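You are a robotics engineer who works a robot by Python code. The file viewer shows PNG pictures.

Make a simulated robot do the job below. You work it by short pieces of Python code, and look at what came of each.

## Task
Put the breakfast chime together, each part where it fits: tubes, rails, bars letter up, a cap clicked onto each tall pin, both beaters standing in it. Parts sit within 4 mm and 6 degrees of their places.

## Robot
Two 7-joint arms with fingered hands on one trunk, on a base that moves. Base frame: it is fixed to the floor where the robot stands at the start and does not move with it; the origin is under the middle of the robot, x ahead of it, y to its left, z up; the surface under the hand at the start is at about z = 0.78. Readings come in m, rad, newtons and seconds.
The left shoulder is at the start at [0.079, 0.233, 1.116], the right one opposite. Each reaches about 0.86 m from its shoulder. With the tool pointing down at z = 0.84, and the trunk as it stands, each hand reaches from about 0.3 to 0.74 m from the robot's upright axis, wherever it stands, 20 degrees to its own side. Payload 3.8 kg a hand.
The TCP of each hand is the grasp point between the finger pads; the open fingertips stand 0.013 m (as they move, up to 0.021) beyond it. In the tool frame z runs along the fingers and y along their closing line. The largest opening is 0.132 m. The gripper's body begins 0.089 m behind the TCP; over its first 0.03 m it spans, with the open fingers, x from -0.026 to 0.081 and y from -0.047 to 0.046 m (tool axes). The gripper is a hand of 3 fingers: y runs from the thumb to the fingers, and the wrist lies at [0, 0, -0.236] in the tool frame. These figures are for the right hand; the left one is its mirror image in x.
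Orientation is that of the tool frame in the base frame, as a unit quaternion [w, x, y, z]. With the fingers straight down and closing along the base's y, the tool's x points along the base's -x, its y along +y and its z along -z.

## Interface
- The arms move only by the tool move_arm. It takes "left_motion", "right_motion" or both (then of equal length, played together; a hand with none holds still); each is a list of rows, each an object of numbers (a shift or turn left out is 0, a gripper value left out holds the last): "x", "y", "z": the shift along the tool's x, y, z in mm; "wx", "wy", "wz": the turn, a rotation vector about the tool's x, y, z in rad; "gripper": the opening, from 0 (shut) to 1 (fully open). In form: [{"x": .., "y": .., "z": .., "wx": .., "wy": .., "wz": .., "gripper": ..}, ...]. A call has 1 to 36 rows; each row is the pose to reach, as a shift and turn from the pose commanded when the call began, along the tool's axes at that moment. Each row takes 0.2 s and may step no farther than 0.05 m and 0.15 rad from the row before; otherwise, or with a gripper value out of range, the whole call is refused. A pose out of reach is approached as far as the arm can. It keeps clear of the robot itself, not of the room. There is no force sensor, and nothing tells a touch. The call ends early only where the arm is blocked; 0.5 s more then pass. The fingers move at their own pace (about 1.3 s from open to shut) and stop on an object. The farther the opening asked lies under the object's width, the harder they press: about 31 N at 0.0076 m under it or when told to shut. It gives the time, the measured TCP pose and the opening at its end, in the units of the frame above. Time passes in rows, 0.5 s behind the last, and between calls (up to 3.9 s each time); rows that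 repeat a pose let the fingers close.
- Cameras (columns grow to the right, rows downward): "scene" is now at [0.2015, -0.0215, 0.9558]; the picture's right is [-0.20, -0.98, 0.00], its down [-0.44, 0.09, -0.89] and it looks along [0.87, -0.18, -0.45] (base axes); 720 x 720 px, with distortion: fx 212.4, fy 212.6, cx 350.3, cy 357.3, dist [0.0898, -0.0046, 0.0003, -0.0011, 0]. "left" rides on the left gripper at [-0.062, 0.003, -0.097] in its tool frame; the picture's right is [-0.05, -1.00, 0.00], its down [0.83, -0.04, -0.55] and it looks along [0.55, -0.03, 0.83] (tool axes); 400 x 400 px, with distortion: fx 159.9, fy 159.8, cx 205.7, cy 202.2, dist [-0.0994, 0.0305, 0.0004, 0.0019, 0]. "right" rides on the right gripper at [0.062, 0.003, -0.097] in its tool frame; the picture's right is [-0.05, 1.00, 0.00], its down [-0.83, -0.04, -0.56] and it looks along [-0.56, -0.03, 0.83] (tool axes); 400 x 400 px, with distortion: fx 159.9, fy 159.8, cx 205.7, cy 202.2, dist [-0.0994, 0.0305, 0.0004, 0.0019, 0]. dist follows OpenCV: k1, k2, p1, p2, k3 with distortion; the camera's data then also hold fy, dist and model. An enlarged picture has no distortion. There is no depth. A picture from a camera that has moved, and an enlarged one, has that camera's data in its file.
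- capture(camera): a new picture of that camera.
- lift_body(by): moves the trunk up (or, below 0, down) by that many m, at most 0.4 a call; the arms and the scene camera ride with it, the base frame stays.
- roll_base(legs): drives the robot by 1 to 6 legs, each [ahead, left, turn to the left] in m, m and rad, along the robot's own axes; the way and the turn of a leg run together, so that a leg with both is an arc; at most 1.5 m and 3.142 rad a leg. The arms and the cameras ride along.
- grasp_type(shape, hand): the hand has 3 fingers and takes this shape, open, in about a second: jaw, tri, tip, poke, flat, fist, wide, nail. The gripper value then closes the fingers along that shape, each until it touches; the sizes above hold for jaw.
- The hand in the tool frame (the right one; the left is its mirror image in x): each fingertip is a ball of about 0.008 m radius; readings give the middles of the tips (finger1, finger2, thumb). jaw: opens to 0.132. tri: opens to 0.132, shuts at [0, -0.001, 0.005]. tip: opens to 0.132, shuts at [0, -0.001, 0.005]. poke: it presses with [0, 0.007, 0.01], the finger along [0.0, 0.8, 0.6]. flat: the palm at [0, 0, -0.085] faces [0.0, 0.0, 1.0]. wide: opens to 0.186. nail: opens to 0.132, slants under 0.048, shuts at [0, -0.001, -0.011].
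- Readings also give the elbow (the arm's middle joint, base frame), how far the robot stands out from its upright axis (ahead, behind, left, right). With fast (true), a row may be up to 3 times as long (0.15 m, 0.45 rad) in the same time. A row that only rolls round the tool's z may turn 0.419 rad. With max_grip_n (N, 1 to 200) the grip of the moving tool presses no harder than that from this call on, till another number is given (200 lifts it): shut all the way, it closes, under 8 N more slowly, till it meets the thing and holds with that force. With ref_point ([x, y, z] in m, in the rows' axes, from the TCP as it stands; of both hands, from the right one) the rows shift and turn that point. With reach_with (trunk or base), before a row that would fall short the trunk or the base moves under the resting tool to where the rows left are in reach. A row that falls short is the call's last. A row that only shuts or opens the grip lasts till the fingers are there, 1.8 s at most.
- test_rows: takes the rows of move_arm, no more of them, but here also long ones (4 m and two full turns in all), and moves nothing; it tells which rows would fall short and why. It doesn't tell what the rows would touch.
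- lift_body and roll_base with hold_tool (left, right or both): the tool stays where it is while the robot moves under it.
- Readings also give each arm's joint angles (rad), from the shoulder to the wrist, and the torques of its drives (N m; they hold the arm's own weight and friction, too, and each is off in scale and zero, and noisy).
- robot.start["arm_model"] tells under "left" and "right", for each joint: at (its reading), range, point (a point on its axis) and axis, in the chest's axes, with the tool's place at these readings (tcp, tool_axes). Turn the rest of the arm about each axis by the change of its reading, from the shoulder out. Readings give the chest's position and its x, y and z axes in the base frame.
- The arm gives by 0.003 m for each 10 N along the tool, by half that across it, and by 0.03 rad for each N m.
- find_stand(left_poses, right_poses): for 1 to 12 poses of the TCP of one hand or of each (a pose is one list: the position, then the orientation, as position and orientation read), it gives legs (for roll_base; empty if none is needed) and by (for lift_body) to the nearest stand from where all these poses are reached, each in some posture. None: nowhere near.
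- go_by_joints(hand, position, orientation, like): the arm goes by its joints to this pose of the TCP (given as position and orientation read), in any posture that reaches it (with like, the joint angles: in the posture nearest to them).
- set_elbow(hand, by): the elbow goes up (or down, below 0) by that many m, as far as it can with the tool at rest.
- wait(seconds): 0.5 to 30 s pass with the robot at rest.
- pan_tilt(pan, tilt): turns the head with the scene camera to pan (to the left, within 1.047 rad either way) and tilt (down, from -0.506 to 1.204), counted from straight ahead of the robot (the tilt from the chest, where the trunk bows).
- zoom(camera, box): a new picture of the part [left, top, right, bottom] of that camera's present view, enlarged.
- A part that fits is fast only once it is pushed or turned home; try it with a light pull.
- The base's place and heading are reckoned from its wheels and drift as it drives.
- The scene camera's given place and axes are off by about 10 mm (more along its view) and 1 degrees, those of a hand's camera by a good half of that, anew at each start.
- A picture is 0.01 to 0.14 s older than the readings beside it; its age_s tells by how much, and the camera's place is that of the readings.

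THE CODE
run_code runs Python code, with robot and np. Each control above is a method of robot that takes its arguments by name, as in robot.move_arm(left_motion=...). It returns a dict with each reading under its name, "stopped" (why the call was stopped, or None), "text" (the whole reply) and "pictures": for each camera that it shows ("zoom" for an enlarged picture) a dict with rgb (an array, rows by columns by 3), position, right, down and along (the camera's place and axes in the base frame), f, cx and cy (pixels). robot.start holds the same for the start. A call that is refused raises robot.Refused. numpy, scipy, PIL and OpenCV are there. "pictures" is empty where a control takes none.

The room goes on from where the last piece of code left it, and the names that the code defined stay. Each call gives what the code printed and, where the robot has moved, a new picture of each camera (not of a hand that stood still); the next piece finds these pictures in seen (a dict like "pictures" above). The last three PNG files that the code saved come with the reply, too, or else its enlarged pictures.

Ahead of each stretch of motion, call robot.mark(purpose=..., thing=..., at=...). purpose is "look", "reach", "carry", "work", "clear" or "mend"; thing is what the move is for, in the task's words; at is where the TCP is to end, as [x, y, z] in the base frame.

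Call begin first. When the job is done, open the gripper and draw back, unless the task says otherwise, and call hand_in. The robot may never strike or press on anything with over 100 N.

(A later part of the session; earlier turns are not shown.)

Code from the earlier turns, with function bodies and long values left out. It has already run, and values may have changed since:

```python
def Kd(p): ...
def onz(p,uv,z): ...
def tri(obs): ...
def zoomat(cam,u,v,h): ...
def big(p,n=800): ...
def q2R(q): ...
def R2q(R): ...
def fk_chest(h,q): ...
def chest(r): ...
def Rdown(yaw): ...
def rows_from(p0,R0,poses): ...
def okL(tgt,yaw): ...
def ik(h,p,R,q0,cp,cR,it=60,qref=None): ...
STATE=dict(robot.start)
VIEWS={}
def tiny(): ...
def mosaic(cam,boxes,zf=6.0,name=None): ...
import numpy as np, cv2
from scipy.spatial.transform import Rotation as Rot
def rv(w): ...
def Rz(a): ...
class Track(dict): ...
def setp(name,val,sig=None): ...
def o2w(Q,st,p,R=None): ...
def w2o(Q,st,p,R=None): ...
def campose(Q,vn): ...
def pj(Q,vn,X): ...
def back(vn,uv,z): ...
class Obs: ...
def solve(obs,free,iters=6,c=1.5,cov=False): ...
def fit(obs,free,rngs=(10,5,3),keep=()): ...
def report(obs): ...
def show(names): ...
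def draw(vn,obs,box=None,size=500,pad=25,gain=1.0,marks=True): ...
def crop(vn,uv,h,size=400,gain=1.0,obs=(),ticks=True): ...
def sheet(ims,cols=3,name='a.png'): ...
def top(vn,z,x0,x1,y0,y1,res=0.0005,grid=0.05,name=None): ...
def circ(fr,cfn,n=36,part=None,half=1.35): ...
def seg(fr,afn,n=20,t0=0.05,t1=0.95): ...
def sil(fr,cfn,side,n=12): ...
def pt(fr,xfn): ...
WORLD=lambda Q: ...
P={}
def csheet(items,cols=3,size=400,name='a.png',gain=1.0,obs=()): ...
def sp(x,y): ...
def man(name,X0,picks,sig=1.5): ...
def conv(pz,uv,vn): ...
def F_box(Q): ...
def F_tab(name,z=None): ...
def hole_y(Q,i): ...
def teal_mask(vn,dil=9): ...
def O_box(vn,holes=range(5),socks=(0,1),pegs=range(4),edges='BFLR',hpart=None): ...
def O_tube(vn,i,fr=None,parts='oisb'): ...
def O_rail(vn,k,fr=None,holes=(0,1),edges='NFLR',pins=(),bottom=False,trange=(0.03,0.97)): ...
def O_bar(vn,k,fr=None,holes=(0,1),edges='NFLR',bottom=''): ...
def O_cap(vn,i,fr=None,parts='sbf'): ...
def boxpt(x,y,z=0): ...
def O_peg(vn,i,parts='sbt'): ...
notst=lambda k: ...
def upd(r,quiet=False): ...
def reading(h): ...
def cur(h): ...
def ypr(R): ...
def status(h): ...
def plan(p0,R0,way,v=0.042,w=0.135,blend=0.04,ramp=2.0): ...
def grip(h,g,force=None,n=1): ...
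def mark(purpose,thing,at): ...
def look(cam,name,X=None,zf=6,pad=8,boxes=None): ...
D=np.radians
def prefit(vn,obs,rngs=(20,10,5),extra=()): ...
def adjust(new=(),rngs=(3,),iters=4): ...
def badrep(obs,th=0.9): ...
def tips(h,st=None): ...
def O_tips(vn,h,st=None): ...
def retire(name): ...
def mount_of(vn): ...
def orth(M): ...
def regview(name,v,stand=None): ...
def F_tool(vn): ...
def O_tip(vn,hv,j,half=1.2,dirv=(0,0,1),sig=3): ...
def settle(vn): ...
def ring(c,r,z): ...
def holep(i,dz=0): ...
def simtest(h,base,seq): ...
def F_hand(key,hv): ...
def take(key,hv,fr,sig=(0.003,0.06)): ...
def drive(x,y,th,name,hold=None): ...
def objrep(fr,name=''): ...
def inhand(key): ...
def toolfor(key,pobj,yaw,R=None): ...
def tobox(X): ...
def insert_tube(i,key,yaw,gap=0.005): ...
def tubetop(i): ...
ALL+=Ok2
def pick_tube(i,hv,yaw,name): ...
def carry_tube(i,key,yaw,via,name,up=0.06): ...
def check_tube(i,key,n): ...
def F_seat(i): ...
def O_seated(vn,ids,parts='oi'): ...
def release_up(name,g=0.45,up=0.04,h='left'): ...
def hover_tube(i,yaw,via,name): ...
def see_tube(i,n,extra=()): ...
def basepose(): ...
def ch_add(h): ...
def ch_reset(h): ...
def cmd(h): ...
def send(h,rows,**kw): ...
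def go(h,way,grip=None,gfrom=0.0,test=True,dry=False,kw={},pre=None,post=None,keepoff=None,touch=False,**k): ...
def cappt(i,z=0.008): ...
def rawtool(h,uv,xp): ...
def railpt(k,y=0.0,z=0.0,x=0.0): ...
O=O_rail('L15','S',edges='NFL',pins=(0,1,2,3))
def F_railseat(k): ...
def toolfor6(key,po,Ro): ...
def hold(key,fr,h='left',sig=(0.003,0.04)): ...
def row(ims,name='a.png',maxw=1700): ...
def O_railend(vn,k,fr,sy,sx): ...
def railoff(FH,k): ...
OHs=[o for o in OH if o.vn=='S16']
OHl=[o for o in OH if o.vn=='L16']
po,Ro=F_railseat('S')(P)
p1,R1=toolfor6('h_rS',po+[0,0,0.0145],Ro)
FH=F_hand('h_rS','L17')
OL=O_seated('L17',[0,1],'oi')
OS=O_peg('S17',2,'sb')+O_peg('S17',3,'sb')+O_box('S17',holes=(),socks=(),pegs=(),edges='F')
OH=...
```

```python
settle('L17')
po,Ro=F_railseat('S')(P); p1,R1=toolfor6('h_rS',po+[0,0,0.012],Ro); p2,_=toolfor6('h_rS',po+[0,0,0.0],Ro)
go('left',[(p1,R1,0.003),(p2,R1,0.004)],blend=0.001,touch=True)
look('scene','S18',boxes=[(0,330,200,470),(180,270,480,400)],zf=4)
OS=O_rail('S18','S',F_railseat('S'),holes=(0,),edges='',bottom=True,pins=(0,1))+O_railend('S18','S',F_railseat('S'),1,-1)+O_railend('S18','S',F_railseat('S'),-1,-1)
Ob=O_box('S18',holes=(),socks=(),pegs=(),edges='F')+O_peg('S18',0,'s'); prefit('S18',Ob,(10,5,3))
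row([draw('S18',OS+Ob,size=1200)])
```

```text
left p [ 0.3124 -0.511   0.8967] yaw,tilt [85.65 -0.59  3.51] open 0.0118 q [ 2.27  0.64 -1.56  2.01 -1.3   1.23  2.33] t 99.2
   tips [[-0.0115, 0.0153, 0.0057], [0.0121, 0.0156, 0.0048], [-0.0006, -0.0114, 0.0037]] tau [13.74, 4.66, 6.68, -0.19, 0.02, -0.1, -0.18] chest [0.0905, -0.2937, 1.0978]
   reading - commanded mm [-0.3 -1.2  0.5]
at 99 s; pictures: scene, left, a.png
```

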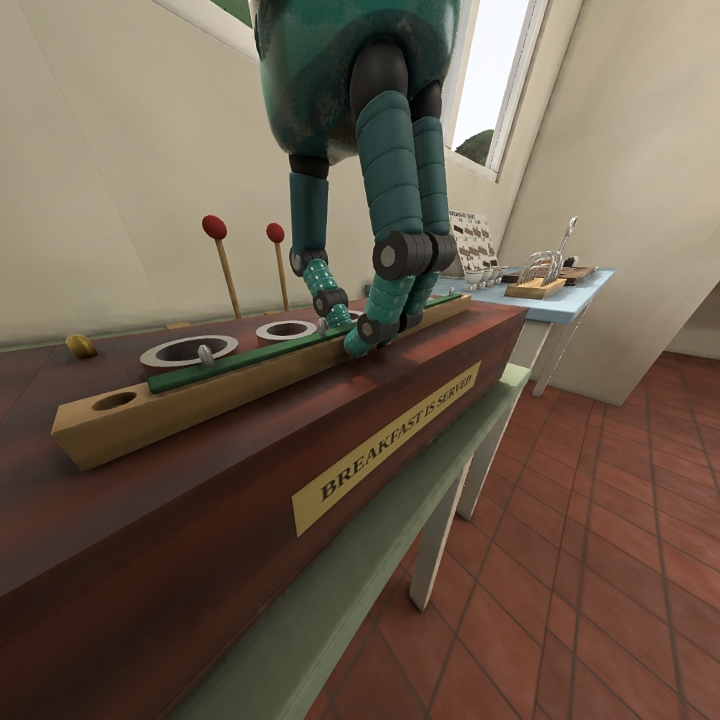

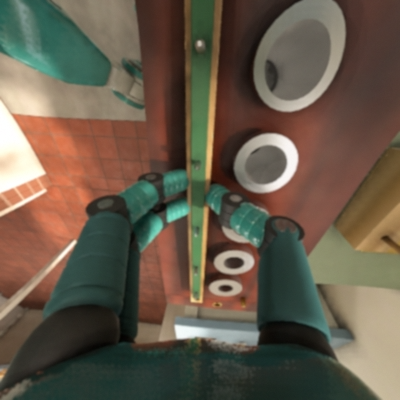

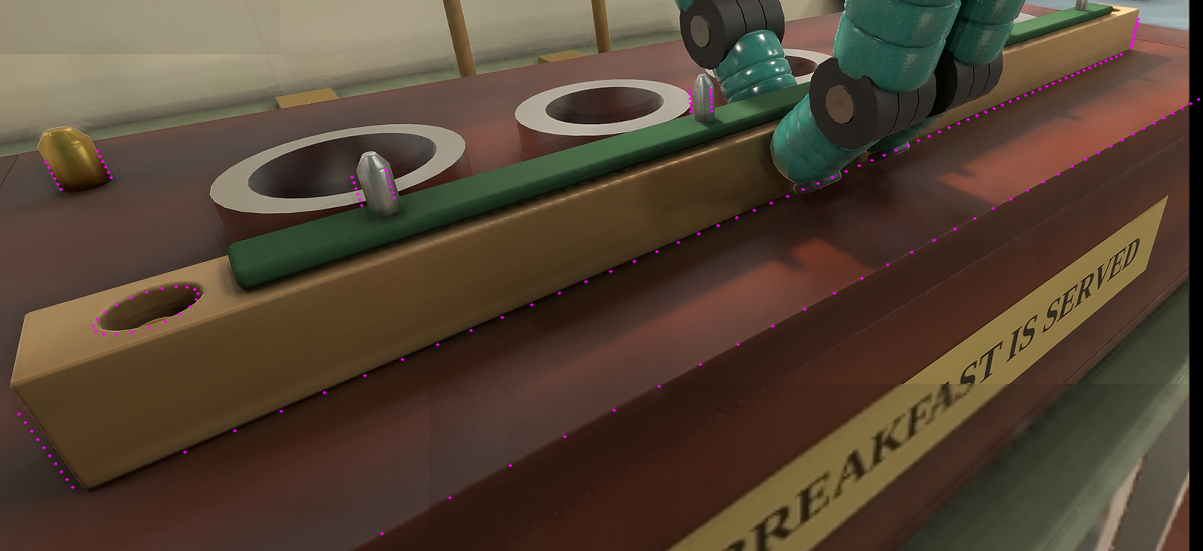

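```python
release_up('the short-pin rail',g=0.22,up=0.04)
gp=railpt('T',-0.028,0.016); yaw=-90+np.degrees(P['rT'][2])
mark('reach','the tall-pin rail',gp)
go('left',[((0.44,-0.41,0.955),Rdown(D(25))),((0.58,-0.30,0.94),Rdown(D(-40))),(gp+[-0.02,-0.015,0.10],Rdown(D(yaw+3))),(gp+[0,0,0.05],Rdown(D(yaw)),0.025)],grip=0.36,blend=0.08)
look('left','L19',[np.array([railpt('T',y,0.016,x) for y in(-0.167,0.167) for x in(-0.01,0.01)])],zf=5)
O=O_rail('L19','T',edges='NFL',holes=(0,),pins=(1,2,3,4),trange=(0.05,0.9)); prefit('L19',O,(12,6,3)); adjust(O); badrep(O); show(['rT','v_L19','rdT','pinT','rw'])
row([draw('L19',O,size=800,pad=80)])
```

```text
left p [ 0.3136 -0.5103  0.9359] yaw,tilt [85.65 -0.59  3.51] open 0.0296 q [ 2.32  0.67 -1.5   2.   -1.22  1.29  2.3 ] t 101.3
   tips [[-0.0116, 0.0229, 0.0054], [0.0117, 0.0229, 0.0051], [-0.0003, -0.0241, 0.0031]] tau [13.48, 4.65, 6.82, -1.24, 0.1, -0.02, -0.24] chest [0.0905, -0.2937, 1.0978]
   reading - commanded mm [ 0.8 -0.5 -0.3]
Traceback (most recent call last):
  File "code53", line 5, in <module>
    go('left',[((0.44,-0.41,0.955),Rdown(D(25))),((0.58,-0.30,0.94),Rdown(D(-40))),(gp+[-0.02,-0.015,0.10],Rdown(D(yaw+3))),(gp+[0,0,0.05],Rdown(D(yaw)),0.025)],grip=0.36,blend=0.08)
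    ~~^^^^^^^^^^^^^^^^^^^^^^^^^^^^^^^^^^^^^^^^^^^^^^^^^^^^^^^^^^^^^^^^^^^^^^^^^^^^^^^^^^^^^^^^^^^^^^^^^^^^^^^^^^^^^^^^^^^^^^^^^^^^^^^^^^^^^^^^^^^^^^^^^^^^^^^^^^^^^^^^^^^^^^^^^^^^^^^^
  File "code41", line 37, in go
    assert t.startswith('every'),t
           ~~~~~~~~~~~~^^^^^^^^^
AssertionError: left hand would fall short: row 26, 27, 28 (row 26: joint 3, 7 at its end (1 is at the shoulder); short by 0.003 m and 0.942 rad; another posture of the arm reaches the last pose; with reach_with the robot looks for a place from which the rows are in reach)
left fingertips at the last pose, as now bent (base frame): [[0.741, -0.214, 0.842], [0.743, -0.19, 0.842], [0.695, -0.198, 0.843]]
at 101 s; pictures: scene, left
```

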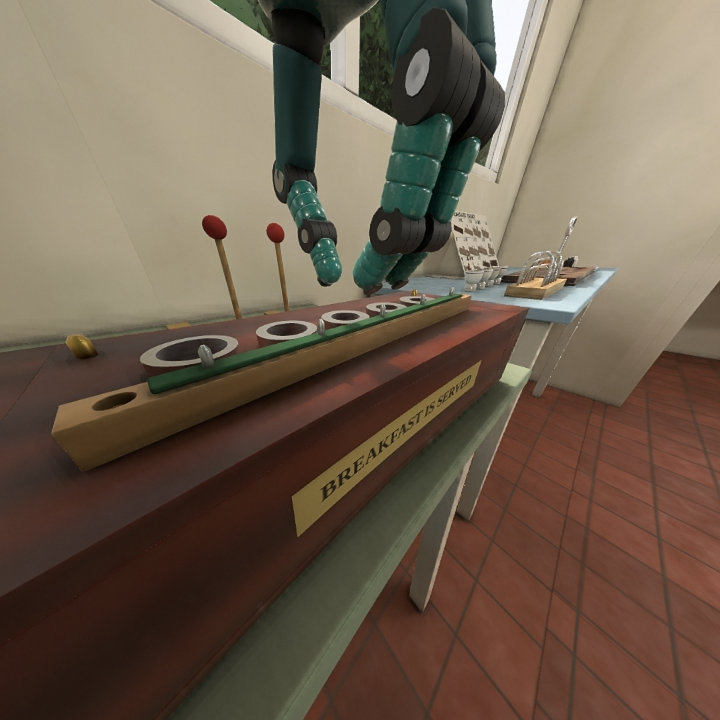

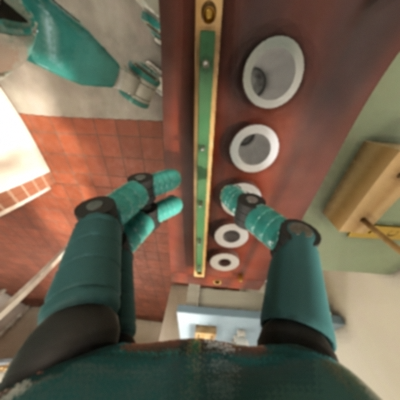

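```python
def rows_from(p0,R0,poses):
    rows=[];prev=np.zeros(3)
    for ps in poses:
        p,R=ps[0],ps[1]
        d=R0.T@(np.array(p)-p0)*1000; w=Rot.from_matrix(R0.T@R).as_rotvec(); n=np.linalg.norm(w)
        if n>1 and np.linalg.norm(w*(1-2*np.pi/n)-prev)<np.linalg.norm(w-prev): w=w*(1-2*np.pi/n)
        prev=w
        rows.append(dict(x=float(d[0]),y=float(d[1]),z=float(d[2]),wx=float(w[0]),wy=float(w[1]),wz=float(w[2])))
    return rows
way=[((0.44,-0.41,0.955),Rdown(D(25))),((0.58,-0.30,0.94),Rdown(D(-40))),(gp+[-0.02,-0.015,0.10],Rdown(D(yaw+3))),(gp+[0,0,0.05],Rdown(D(yaw)),0.025)]
go('left',way,grip=0.36,blend=0.08,dry=True)
go('left',way+[(gp,Rdown(D(yaw)),0.025)],grip=0.36,blend=0.08,dry=True)
```

```text
28 every row is in reach
30 every row is in reach
at 101 s; pictures: scene
```

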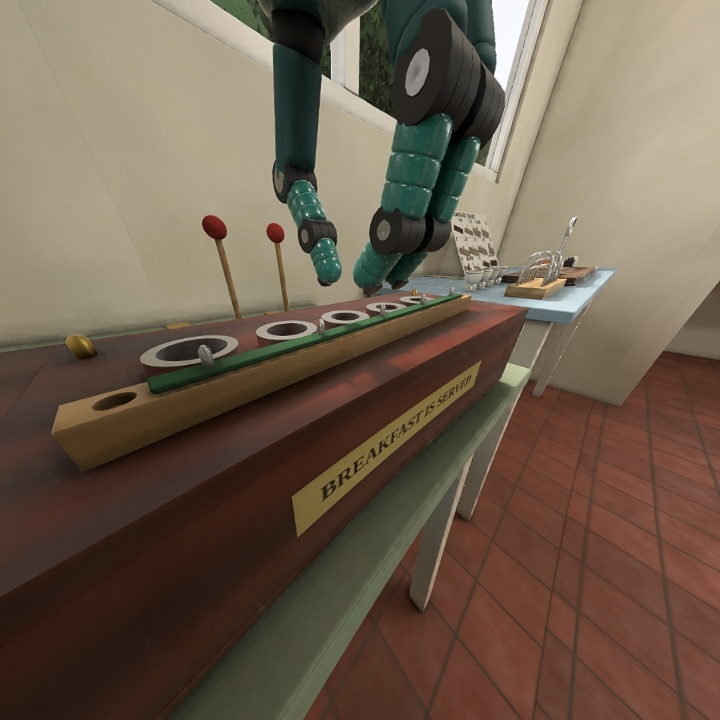

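```python
mark('reach','the tall-pin rail',gp)
go('left',way,grip=0.36,blend=0.08)
look('left','L19',[np.array([railpt('T',y,0.016,x) for y in(-0.167,0.167) for x in(-0.01,0.01)])],zf=5)
O=O_rail('L19','T',edges='NFL',holes=(0,),pins=(1,2,3,4),trange=(0.05,0.9)); prefit('L19',O,(12,6,3)); adjust(O); badrep(O); show(['rT','v_L19','rdT','pinT','rw','c_left'])
row([draw('L19',O,size=800,pad=80)])
```

```text
left p [ 0.7194 -0.2033  0.8467] yaw,tilt [-95.57   0.     0.  ] open 0.0474 q [ 1.62  1.62 -1.38  1.66 -1.41  1.32 -2.22] t 107.3
   tips [[-0.012, 0.0325, 0.0049], [0.0124, 0.0321, 0.0053], [-0.0003, -0.0326, 0.0044]] tau [10.14, 7.46, 7.15, 0.22, -0.08, -0.14, -0.14] chest [0.0908, -0.292, 1.1004]
   reading - commanded mm [ 0.7  0.2 -0.1]
rT [ 0.7211 -0.1755 -0.0981] +- [0.0003 0.0003 0.0009]
v_L19 [-0.0002 -0.0003  0.0001  0.0002 -0.0007  0.0008] +- [0.0003 0.0003 0.0003 0.0009 0.0009 0.0008]
rdT [0.1668 0.1559] +- [0.0001 0.0001]
pinT [0.0001 0.0561 0.0199] +- [0.0001 0.0001 0.003 ]
rw [0.008  0.0158 0.0046 0.0201] +- [0.     0.     0.     0.0028]
c_left [ 0.004   0.0021 -0.0028  0.0007  0.0006  0.0032] +- [0.0002 0.0003 0.0003 0.0005 0.0005 0.0006]
at 107 s; pictures: scene, left, a.png
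```

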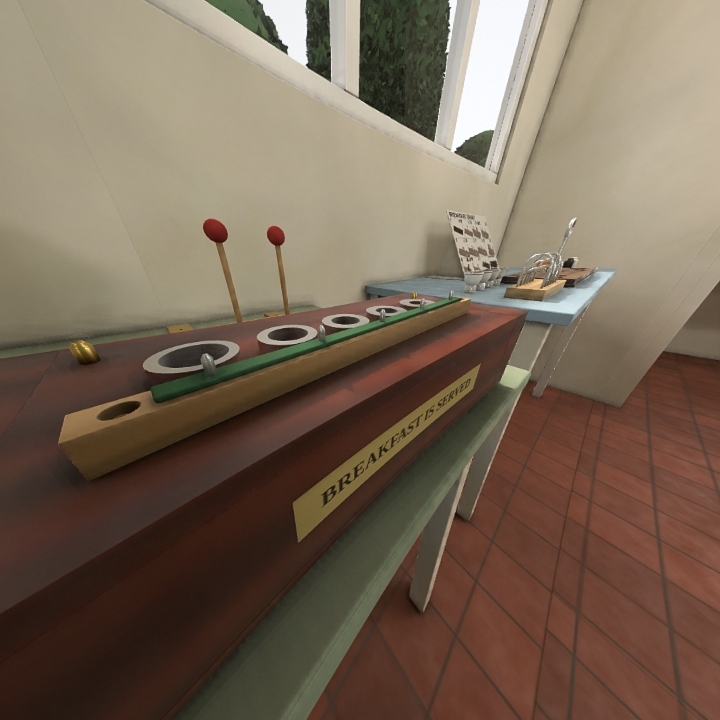

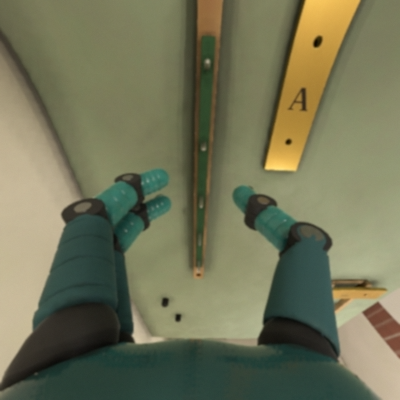

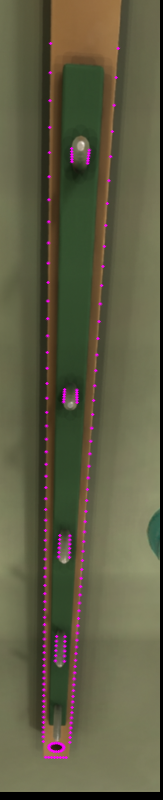

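```python
settle('L19'); yaw=-90+np.degrees(P['rT'][2]); R=Rdown(D(yaw)); gp=railpt('T',-0.028,0.0165)-R[:,1]*0.001
go('left',[(gp+[0,0,0.025],R,0.02),(gp,R,0.012)],blend=0.008)
grip('left',0.0,force=25)
hold('h_rT',F_tab('rT')); P['h_rT'][1:]=P['h_rS'][1:]*[1,1,1,1,0]
po,Ro=F_railseat('T')(P); p1,R1=toolfor6('h_rT',po+[0,0,0.021],Ro); p,R=cur('left')
mark('carry','the tall-pin rail',p1-[0,0,0.021])
go('left',[(p+[0,0,0.05],R,0.025),((0.62,-0.22,0.93),R),((0.45,-0.31,0.95),R1),(p1+[0,0,0.03],R1),(p1,R1,0.018)],blend=0.06)
look('left','L20',boxes=[(150,0,330,270)],zf=5)
look('scene','S20',boxes=[(10,280,200,375),(180,265,440,350)],zf=6); teal_mask('S20',5)
FH=F_hand('h_rT','L20')
OL=O_seated('L20',[3,4],'oi'); OS=O_peg('S20',0,'sb')+O_box('S20',holes=(),socks=(),pegs=(),edges='F')+O_seated('S20',[0,1],'i')
OH=O_rail('L20','T',FH,holes=(),edges='NF',pins=(1,2,3,4),trange=(0.15,0.8))+O_rail('S20','T',FH,holes=(0,),edges='',bottom=True,pins=(0,1,2))+O_railend('S20','T',FH,1,-1)+O_railend('S20','T',FH,-1,-1)
prefit('L20',OL,(10,5,3)); prefit('S20',OS,(14,7,3)); solve(OL+OS,['v_L20','v_S20'],iters=3)
def fit2(OH,free,sv,steps=((30,12),(18,8),(10,5),(5,4),(3,3))):
    for a,b in steps:
        for o in OH: o.measure(a if o.vn==sv else b)
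        solve(OH,free,iters=5,c=max(1,a/3))
fit2(OH,['h_rT'],'S20'); fit(OH+OL+OS,['h_rT','v_L20','v_S20'],(4,3)); badrep(OH+OL+OS); show(['h_rT','v_L20','v_S20']); railoff(FH,'T')
row([draw('L20',OL+OH,size=700,pad=60),draw('S20',OS[:3]+OS[4:]+OH,size=1300)])
```

```text
left p [ 0.7177 -0.2033  0.7978] yaw,tilt [-95.57   0.     0.  ] open 0.0474 q [ 1.6   1.58 -1.47  1.65 -1.44  1.2  -2.21] t 108.8
   tips [[-0.012, 0.0325, 0.0049], [0.0124, 0.0321, 0.0053], [-0.0003, -0.0326, 0.0044]] tau [10.27, 7.69, 6.96, 0.18, -0.07, -0.14, -0.16] chest [0.0912, -0.2932, 1.0988]
   reading - commanded mm [0.2 0.4 0.1]
left p [ 0.7174 -0.2034  0.7978] yaw,tilt [-95.57   0.     0.  ] open 0.012 q [ 1.6   1.58 -1.47  1.65 -1.44  1.2  -2.21] t 110.8
   tips [[-0.0121, 0.0141, 0.0052], [0.0126, 0.0145, 0.0052], [-0.0004, -0.013, 0.0031]] tau [10.22, 7.35, 7.3, -0.09, -0.01, -0.1, -0.18] chest [0.0912, -0.2932, 1.0988]
left p [ 0.3866 -0.577   0.9179] yaw,tilt [-99.64   0.59  -3.55] open 0.0118 q [ 2.15  0.55 -1.4   1.66 -1.43  1.54 -1.12] t 115.3
   tips [[-0.0121, 0.0141, 0.0052], [0.0126, 0.0145, 0.0052], [-0.0004, -0.013, 0.0031]] tau [15.81, 5.61, 7.79, 0.08, -0.09, -0.03, -0.21] chest [0.0915, -0.2943, 1.0973]
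   reading - commanded mm [-0.1 -0.9  0.6]
L20 rT pin3 6 mean -1.00 mad 1.00
S20 edgeF 10 mean 1.24 mad 1.34
h_rT [ 0.0273  0.0002  0.0166  0.041  -0.0212 -0.0082] +- [0.0001 0.0001 0.0001 0.0022 0.0011 0.0003]
v_L20 [-0.0009  0.0003  0.0009 -0.0009 -0.0009  0.0001] +- [0.0001 0.0001 0.0001 0.0009 0.0009 0.0006]
v_S20 [-0.0002  0.0001 -0.0004  0.0003  0.0014  0.0002] +- [0.0001 0.0001 0.0001 0.0009 0.0005 0.0004]
ends off mm [-1.69  0.38 20.64] [ 0.73 -0.02 21.2 ] roll deg -1.08
at 115 s; pictures: scene, left, a.png
```

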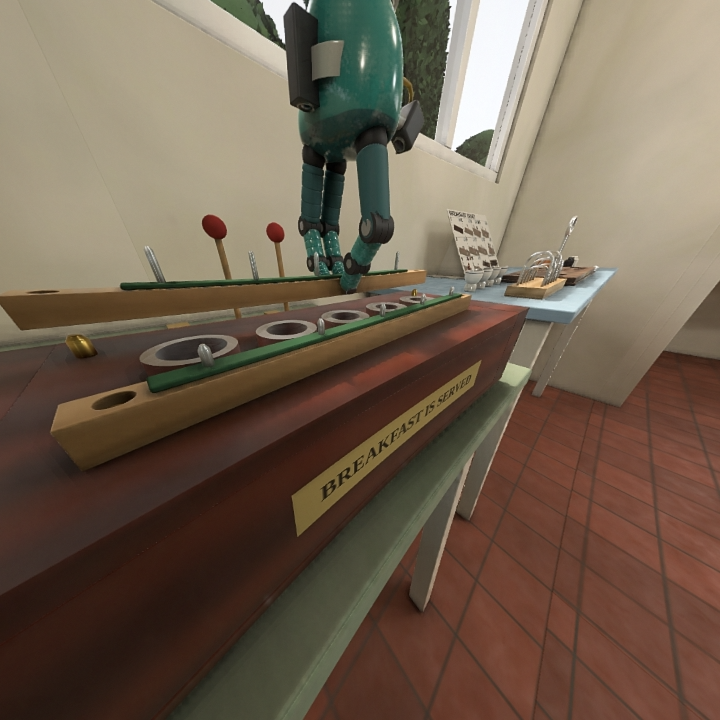

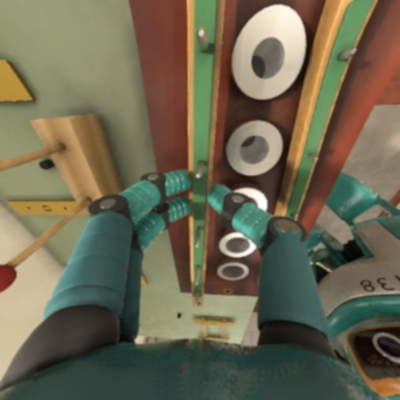

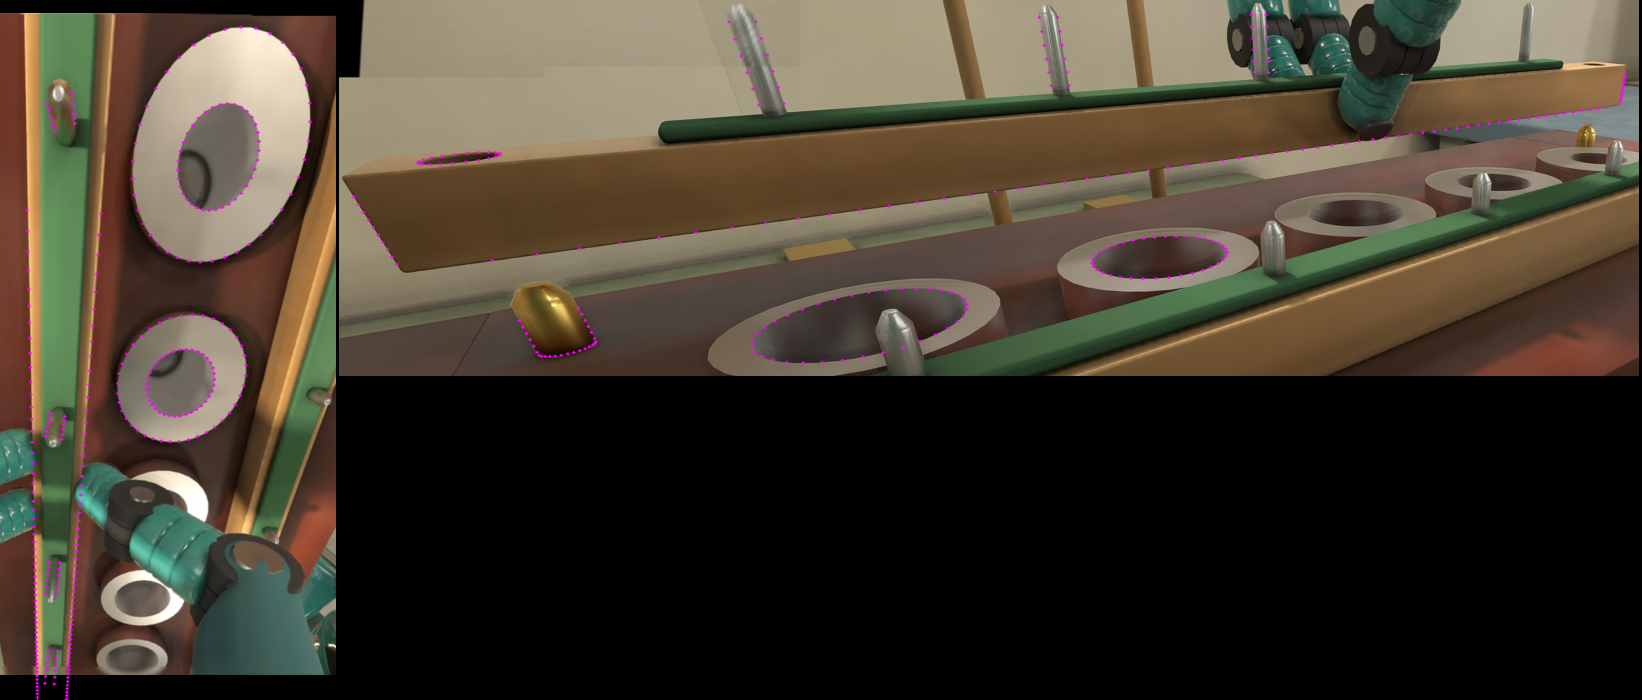

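```python
adjust(OL+OS+OH); settle('L20')
po,Ro=F_railseat('T')(P); p1,R1=toolfor6('h_rT',po+[0,0,0.0145],Ro)
go('left',[(p1,R1,0.005)],w=0.03)
look('left','L21',boxes=[(170,0,320,250)],zf=5)
look('scene','S21',boxes=[(10,280,200,375),(180,265,440,350)],zf=6); teal_mask('S21',5)
FH=F_hand('h_rT','L21')
OL=O_seated('L21',[3,4],'oi'); OS=O_peg('S21',0,'sb')+O_seated('S21',[0,1],'i')
OH=O_rail('L21','T',FH,holes=(),edges='NF',pins=(1,2,3,4),trange=(0.15,0.8))+O_rail('S21','T',FH,holes=(0,),edges='',bottom=True,pins=(0,1,2))+O_railend('S21','T',FH,1,-1)+O_railend('S21','T',FH,-1,-1)
prefit('L21',OL,(10,5,3)); prefit('S21',OS,(14,7,3)); solve(OL+OS,['v_L21','v_S21'],iters=3)
fit(OH+OL+OS,['v_L21','v_S21'],(12,7,3)); badrep(OH+OL+OS); show(['v_L21','v_S21']); railoff(FH,'T')
p,R=FH(P); e=max(np.linalg.norm((p+R@[0,sg*0.156,0]-po-Ro@[0,sg*0.156,0])[:2]) for sg in(1,-1))
if e<0.0018:
    settle('L21'); p1,R1=toolfor6('h_rT',po+[0,0,0.012],Ro); p2,_=toolfor6('h_rT',po+[0,0,0.0],Ro)
    go('left',[(p1,R1,0.003),(p2,R1,0.004)],blend=0.001,touch=True)
    look('scene','S22',boxes=[(10,280,200,385),(180,265,440,350)],zf=5)
    OS=O_rail('S22','T',F_railseat('T'),holes=(0,),edges='',bottom=True,pins=(0,1,4))+O_railend('S22','T',F_railseat('T'),1,-1)+O_railend('S22','T',F_railseat('T'),-1,-1)
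    Ob=O_seated('S22',[0,1],'i'); prefit('S22',Ob,(10,5,3))
    row([draw('S22',OS+Ob,size=1300)])
```

```text
left p [ 0.3884 -0.5763  0.912 ] yaw,tilt [-99.95   0.57  -2.82] open 0.0118 q [ 2.13  0.55 -1.4   1.66 -1.43  1.52 -1.14] t 116.0
   tips [[-0.0121, 0.0141, 0.0052], [0.0126, 0.0145, 0.0052], [-0.0004, -0.013, 0.0031]] tau [15.54, 4.71, 7.47, -0.07, -0.12, -0.08, -0.14] chest [0.0916, -0.2943, 1.0973]
   reading - commanded mm [1.1 0.  0.9]
L21 rT pin1 none
L21 rT pin1 none
v_L21 [ 0.0001 -0.0006  0.0001  0.0005 -0.0008  0.0007] +- [0.0001 0.0001 0.     0.0004 0.0008 0.0006]
v_S21 [-0.0001  0.0001 -0.0003 -0.0002  0.0007  0.0001] +- [0.0001 0.0001 0.0001 0.0008 0.0004 0.0004]
ends off mm [ 0.44 -0.51 14.22] [ 0.12 -0.45 15.45] roll deg -0.37
left p [ 0.3863 -0.5759  0.8971] yaw,tilt [-100.11    0.84   -2.43] open 0.0118 q [ 2.11  0.54 -1.41  1.66 -1.45  1.51 -1.14] t 117.4
   tips [[-0.0121, 0.0141, 0.0052], [0.0126, 0.0145, 0.0052], [-0.0004, -0.013, 0.0031]] tau [14.72, 5.03, 7.15, 0.3, -0.18, -0.38, -0.16] chest [0.0915, -0.2941, 1.0973]
   reading - commanded mm [-0.9  0.   1. ]
at 117 s; pictures: scene, left, a.png
```

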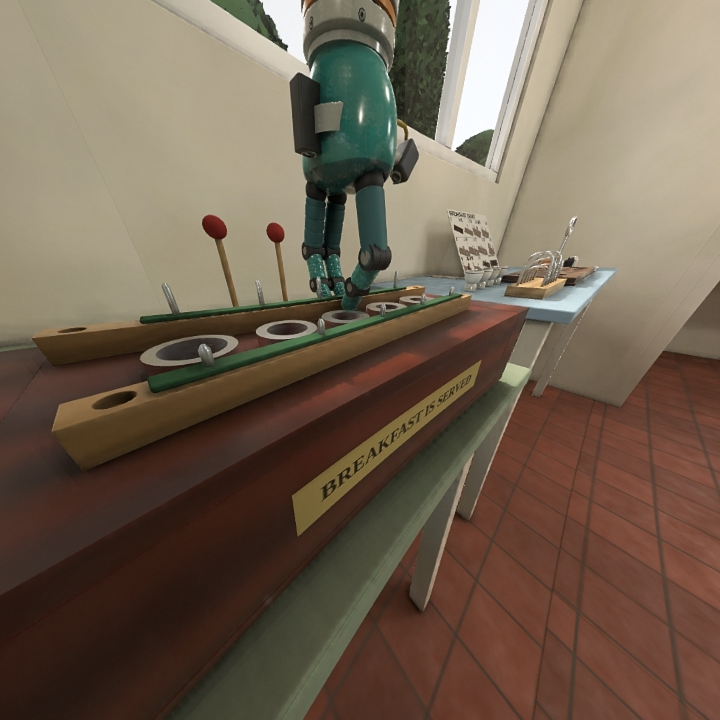

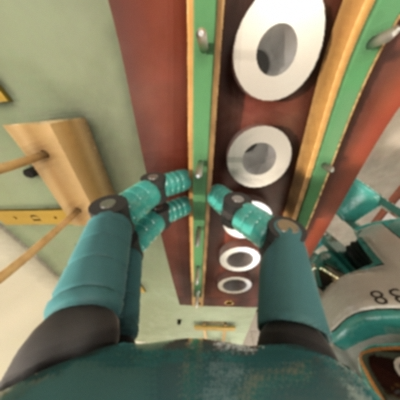

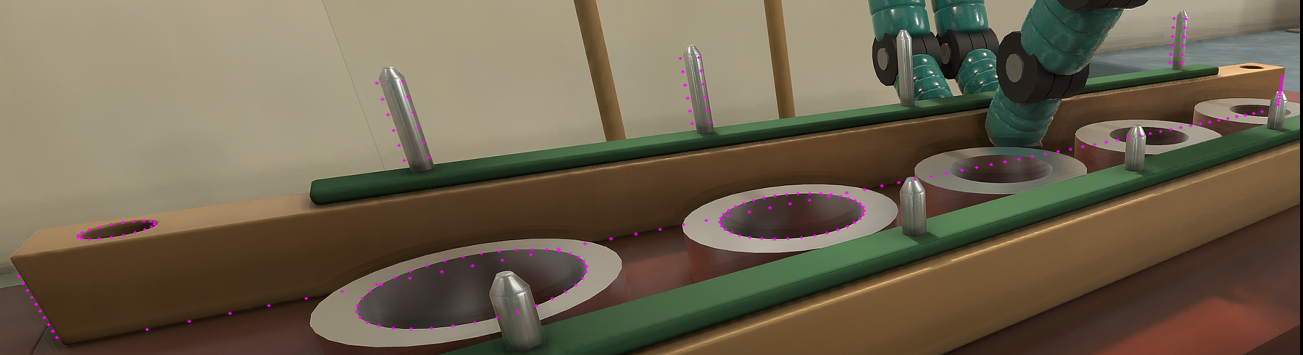

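```python
release_up('the tall-pin rail',g=0.21,up=0.06)
def barpt(k,x=0.0,y=0.0,z=0.0): p,R=F_tab('b'+k,'zrack' if k in 'EG' else None)(P); return p+R@np.array([x,y,z])
gp=barpt('A'); yaw=np.degrees(P['bA'][2]); mark('reach','bar A',gp)
r=upd(robot.grasp_type(shape='nail',hand='left')); status('left')
go('left',[((0.45,-0.37,0.96),Rdown(D(yaw))),(gp+[-0.03,-0.01,0.11],Rdown(D(yaw))),(gp+[0,0,0.045],Rdown(D(yaw)),0.025)],grip=0.046/0.132,blend=0.08)
look('left','L23',boxes=[(60,40,340,270)],zf=5)
O=O_bar('L23','A'); prefit('L23',O,(12,6,3)); adjust(O); badrep(O); show(['bA','v_L23','bdA','bw'])
row([draw('L23',O+O_tips('L23','left'),[0,0,VIEWS['L23']['rgb'].shape[1],VIEWS['L23']['rgb'].shape[0]],size=1000)])
```

```text
left p [ 0.3876 -0.5768  0.9564] yaw,tilt [-100.11    0.84   -2.43] open 0.0278 q [ 2.19  0.56 -1.34  1.63 -1.36  1.6  -1.16] t 120.1
   tips [[-0.0126, 0.0217, 0.005], [0.0124, 0.022, 0.0065], [0.0004, -0.0228, 0.0034]] tau [15.29, 5.51, 7.2, -0.21, -0.08, -0.05, -0.21] chest [0.0915, -0.2942, 1.0973]
   reading - commanded mm [ 0.4 -0.7  0.3]
left p [ 0.3876 -0.5767  0.9562] yaw,tilt [-100.11    0.84   -2.43] open 0.132 q [ 2.19  0.56 -1.34  1.63 -1.36  1.6  -1.16] t 121.0
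   tips [[-0.0114, 0.0721, 0.0063], [0.0116, 0.0726, 0.0059], [0.0, -0.0736, 0.0052]] tau [15.75, 5.19, 7.32, -0.42, -0.08, -0.03, -0.18] chest [0.0915, -0.2942, 1.0973]
left p [ 0.6282 -0.2644  0.8251] yaw,tilt [-94.83  -0.01  -0.16] open 0.0441 q [ 1.67  1.57 -1.42  1.98 -1.52  1.28 -1.82] t 124.4
   tips [[-0.013, 0.031, -0.0105], [0.012, 0.0305, -0.0104], [-0.0007, -0.0319, -0.0122]] tau [9.71, 5.99, 7.24, 0.3, -0.11, -0.15, -0.14] chest [0.0906, -0.2938, 1.098]
   reading - commanded mm [-0.1 -0.7 -0.4]
bA [ 0.6284 -0.2636 -1.6545] +- [0.0003 0.0003 0.0011]
v_L23 [ 0.      0.0001 -0.0002 -0.0007 -0.0001  0.0002] +- [0.0003 0.0003 0.0002 0.001  0.001  0.0009]
bdA [0.0675 0.0372] +- [0.0001 0.0001]
bw [0.018  0.0057 0.0032] +- [0.     0.0001 0.    ]
at 124 s; pictures: scene, left, a.png
```

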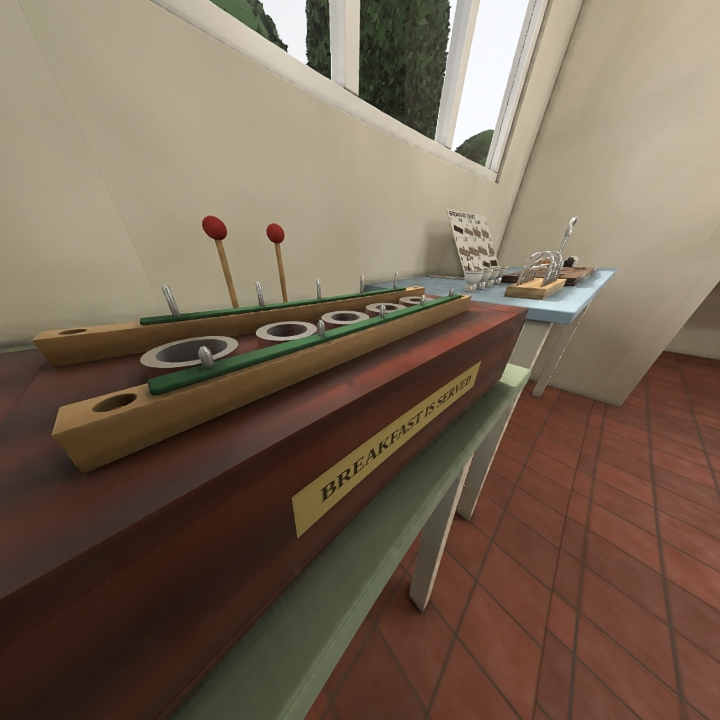

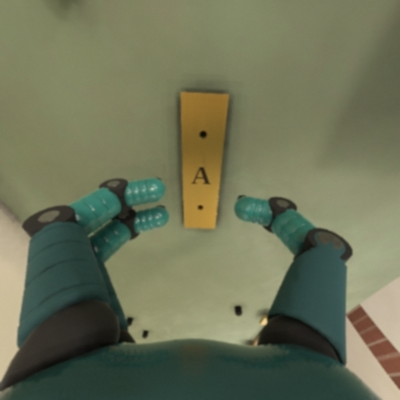

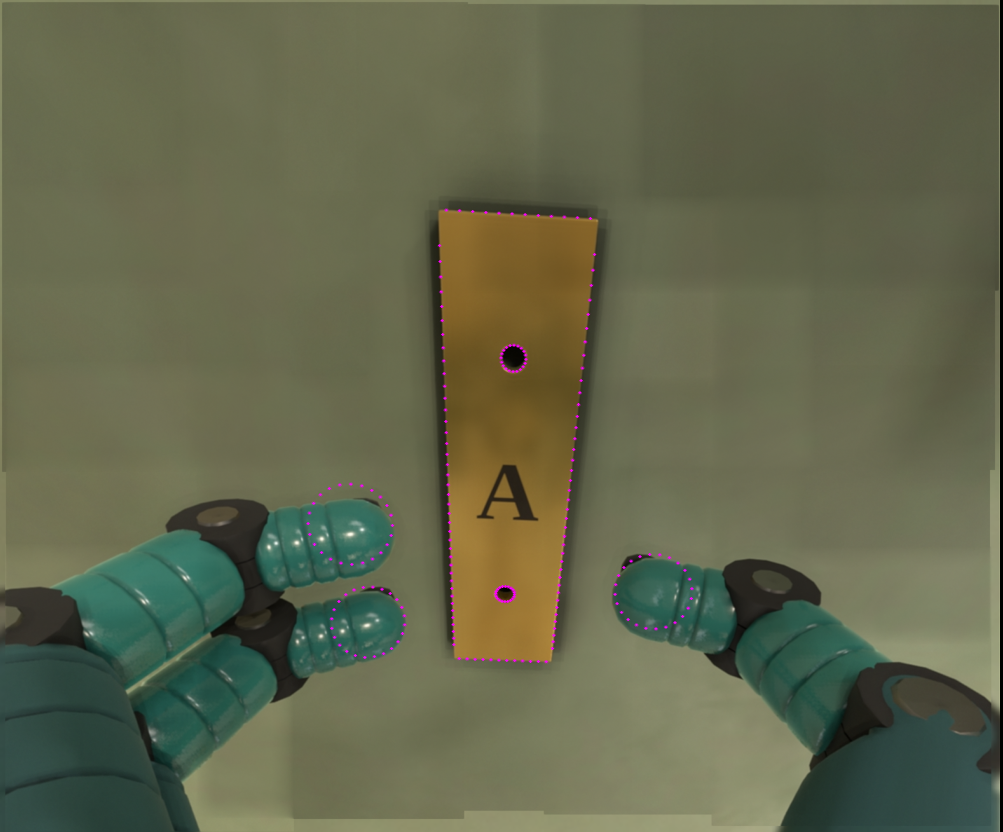

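```python
settle('L23'); yaw=np.degrees(P['bA'][2]); R=Rdown(D(yaw))@rv([-0.02,0,0]); gp=barpt('A',z=-0.0015)
print('tip heights',[(gp+R@np.array(t))[2]-P['zt'][0] for t in STATE['left_fingertips']])
go('left',[(gp+[0,0,0.02],R,0.02),(gp+[0,0,0.005],R,0.008),(gp,R,0.003)],blend=0.005,touch=True)
grip('left',0.0,force=10)
hold('h_bA',F_tab('bA'))
look('left','L24',boxes=[(130,60,290,260)],zf=5)
row([draw('L24',O_bar('L24','A')+O_tips('L24','left'),size=800,pad=60)])
```

```text
tip heights [np.float64(0.009617858737492435), np.float64(0.00950787940347908), np.float64(0.010059602613815)]
left p [ 0.6285 -0.2637  0.7784] yaw,tilt [-94.83   0.04  -0.89] open 0.0441 q [ 1.58  1.52 -1.45  1.96 -1.61  1.19 -1.79] t 126.1
   tips [[-0.013, 0.031, -0.0105], [0.012, 0.0305, -0.0104], [-0.0007, -0.0319, -0.0122]] tau [9.97, 6.78, 6.92, 0.51, -0.06, -0.1, -0.2] chest [0.0907, -0.2938, 1.098]
   reading - commanded mm [-0.7 -0.2 -0.3]
left p [ 0.6285 -0.2637  0.7787] yaw,tilt [-94.83   0.04  -0.89] open 0.0317 q [ 1.58  1.52 -1.45  1.96 -1.61  1.19 -1.79] t 127.3
   tips [[-0.0119, 0.0229, -0.0105], [0.0113, 0.023, -0.0113], [-0.0003, -0.0254, -0.0133]] tau [9.9, 6.97, 6.64, 1.06, 0.04, -0.04, -0.17] chest [0.0906, -0.2938, 1.098]
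at 127 s; pictures: scene, left, a.png
```

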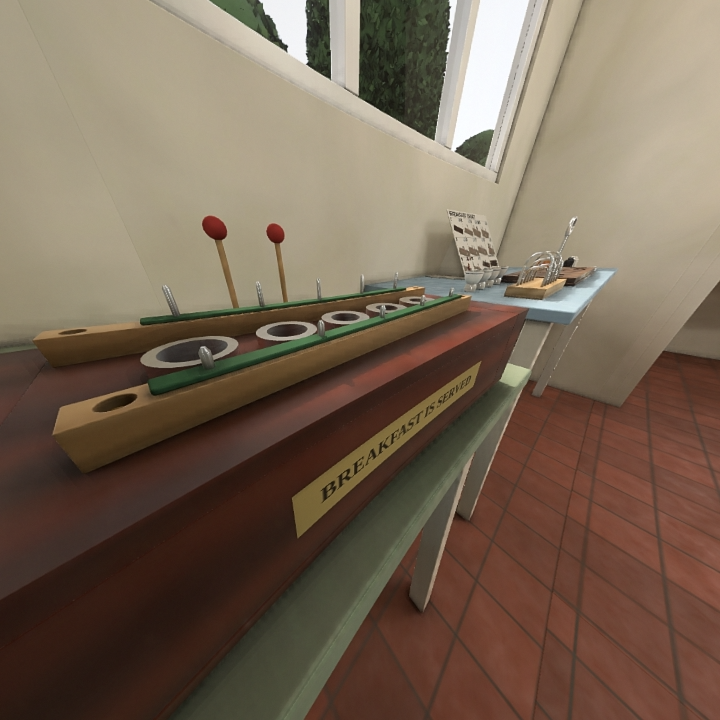

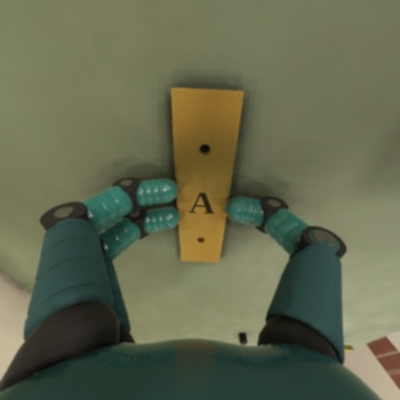

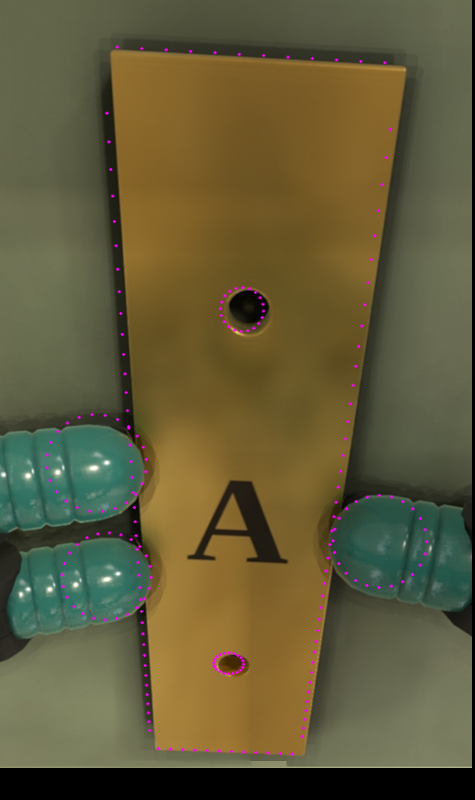

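```python
def pinpt(k,i,dz=0.0,Q=None):
    Q=Q or P; p,R=F_railin(k)(Q); return p+R@np.array([0,Q['pin'+k][0]+(2-i)*Q['pin'+k][1],Q['rw'][3]+dz])
for k in 'ST': setp('rin'+k,np.zeros(4),[0.0004,0.0004,0.002,0.0002])
def F_railin(k):
    fs=F_railseat(k)
    def f(Q):
        p,R=fs(Q); d=Q['rin'+k]; return p+R@np.array([d[0],d[1],d[3]]),R@Rz(d[2])
    return f
def barseat(i):
    a,b=pinpt('T',i),pinpt('S',i); d=a-b; return (a+b)/2,Rz(np.arctan2(d[1],d[0]))
for i,k in enumerate('CDEGA'): print(k,'pins',np.linalg.norm(pinpt('T',i)-pinpt('S',i)).round(4),'holes',(2*P['bd'+k][1]).round(4))
p,R=cur('left'); mark('carry','bar A',barseat(4)[0])
go('left',[(p+[0,0,0.03],R,0.008)],keepoff=False)
look('left','L25',boxes=[(130,60,290,270)],zf=5)
FH=F_hand('h_bA','L25'); OH=O_bar('L25','A',FH); fit(OH,['h_bA'],(20,10,5,3)); badrep(OH); show(['h_bA']); objrep(FH)
row([draw('L25',OH+O_tips('L25','left'),size=700,pad=60)])
```

```text
C pins 0.0968 holes 0.0966
D pins 0.0912 holes 0.0911
E pins 0.0857 holes 0.0856
G pins 0.0801 holes 0.0799
A pins 0.0745 holes 0.0745
left p [ 0.6278 -0.2638  0.8091] yaw,tilt [-94.83   0.04  -0.89] open 0.0272 q [ 1.62  1.55 -1.41  1.98 -1.57  1.25 -1.8 ] t 128.8
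   tips [[-0.0122, 0.02, -0.0099], [0.0121, 0.0206, -0.0103], [0.0002, -0.0249, -0.0117]] tau [10.63, 7.03, 7.18, 0.53, 0.01, -0.01, -0.16] chest [0.0907, -0.2938, 1.098]
   reading - commanded mm [-0.7 -0.1  0.4]
h_bA [ 0.0001 -0.0013  0.0015 -0.0067  0.0197 -0.0017] +- [0.     0.     0.0001 0.0058 0.0013 0.0006]
 at [ 0.6262 -0.2633  0.8076] tilt deg [-0.47 -1.06] yaw -94.71
at 129 s; pictures: scene, left, a.png
```

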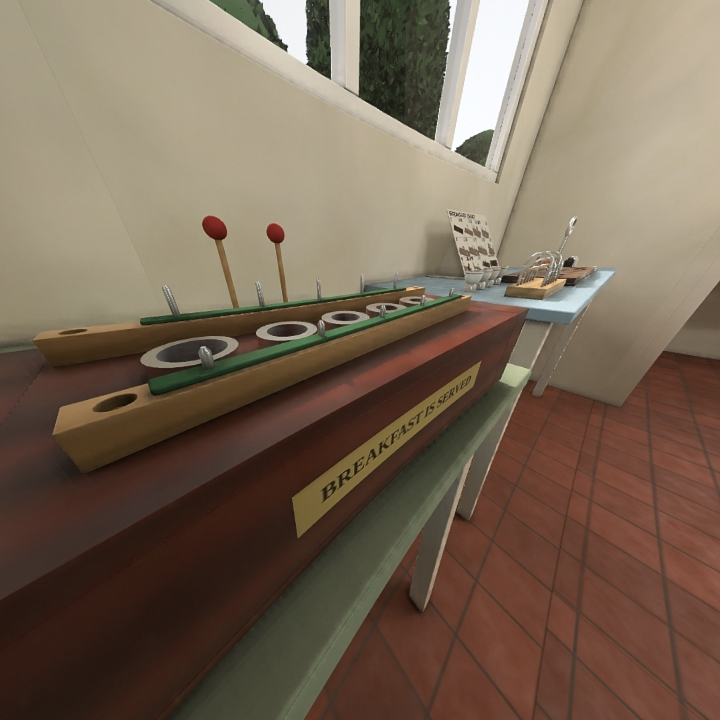

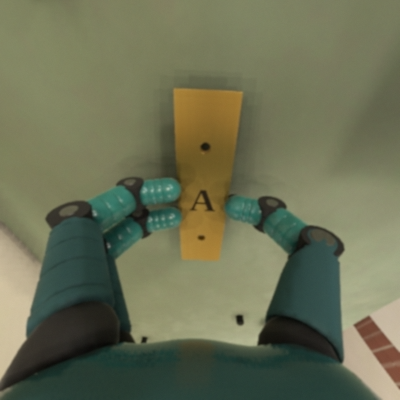

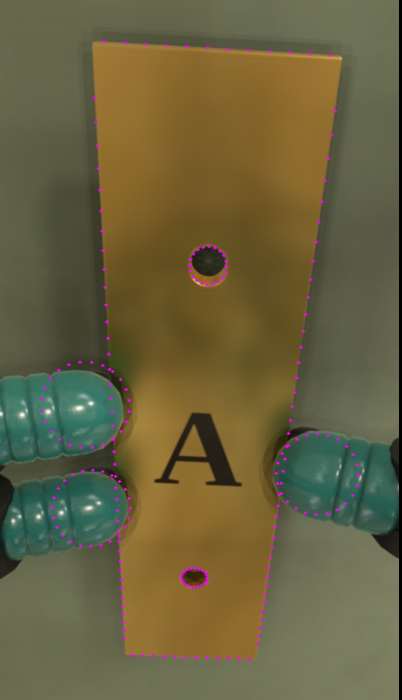

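```python
def raw2m(vn,uv):
    v=VIEWS[vn]; b=v['raw']; K,d=Kd(b); n=cv2.undistortPointsIter(np.array(uv,float).reshape(1,1,2),K,d,None,None,(3,100,1e-9)).ravel(); return n*v['f']+[v['cx'],v['cy']]
def tri2(obs):
    A=np.zeros((3,3));b=np.zeros(3)
    for vn,uv in obs:
        v=VIEWS[vn]; p,R=campose(P,vn); d=R@np.r_[(np.array(uv)-[v['cx'],v['cy']])/v['f'],1]; d/=np.linalg.norm(d); M=np.eye(3)-np.outer(d,d); A+=M; b+=M@p
    return np.linalg.solve(A,b)
def sphere(fr,cfn,n=30):
    def f(Q,cam):
        p,R=fr(Q); x,y,z,r=cfn(Q); c=p+R@np.array([x,y,z]); d=c-cam; L_=np.linalg.norm(d); d=d/L_; a=np.cross(d,[0.1,0.2,1]); a/=np.linalg.norm(a); b=np.cross(d,a); an=np.linspace(0,2*np.pi,n,endpoint=False)
        return c-d*r*r/L_+r*np.sqrt(1-(r/L_)**2)*(np.cos(an)[:,None]*a+np.sin(an)[:,None]*b)
    return f
setp('btd',[0.015,0.004],[0.003,0.001])   # ball radius, stick radius
for i,(a,b) in enumerate([((972,1153),(595,232)),((770,1150),(641,229))]):
    X=tri2([('R0',a),('S0',raw2m('S0',b))]); setp('ball%d'%i,X); print(X)
OBt=[Obs(vn,sphere(WORLD,lambda Q,i=i:(*Q['ball%d'%i],Q['btd'][0])),tag='ball%d'%i,closed=True,chan=(1,-1,0)) for i in(0,1) for vn in('R0','S0','S5')]
fit(OBt,['ball0','ball1','btd'],(10,5,3)); ALL+=OBt; report(OBt); show(['ball0','ball1','btd'])
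b0,b1=P['ball0'],P['ball1']
csheet([('R0',b0*[1,1,0]+[0,0,0.83],60),('R0',b1*[1,1,0]+[0,0,0.83],60),('L20',(0.71,-0.695,0.786),150),('L5',(0.71,-0.695,0.786),150)],4,400)
```

```text
[ 0.5717 -0.5345  0.9616]
[ 0.5645 -0.614   0.9621]
R0 ball0 30 mean -0.09 mad 0.15
S0 ball0 30 mean 0.07 mad 0.15
S5 ball0 30 mean 0.04 mad 0.28
R0 ball1 30 mean -0.07 mad 0.20
S0 ball1 30 mean -0.04 mad 0.17
S5 ball1 30 mean 0.16 mad 0.21
ball0 [ 0.5724 -0.5344  0.9615] +- [0.0001 0.0001 0.0001]
ball1 [ 0.5652 -0.6139  0.9615] +- [0.0001 0.0001 0.0001]
btd [0.0127 0.004 ] +- [0.    0.001]
at 129 s; pictures: a.png
```

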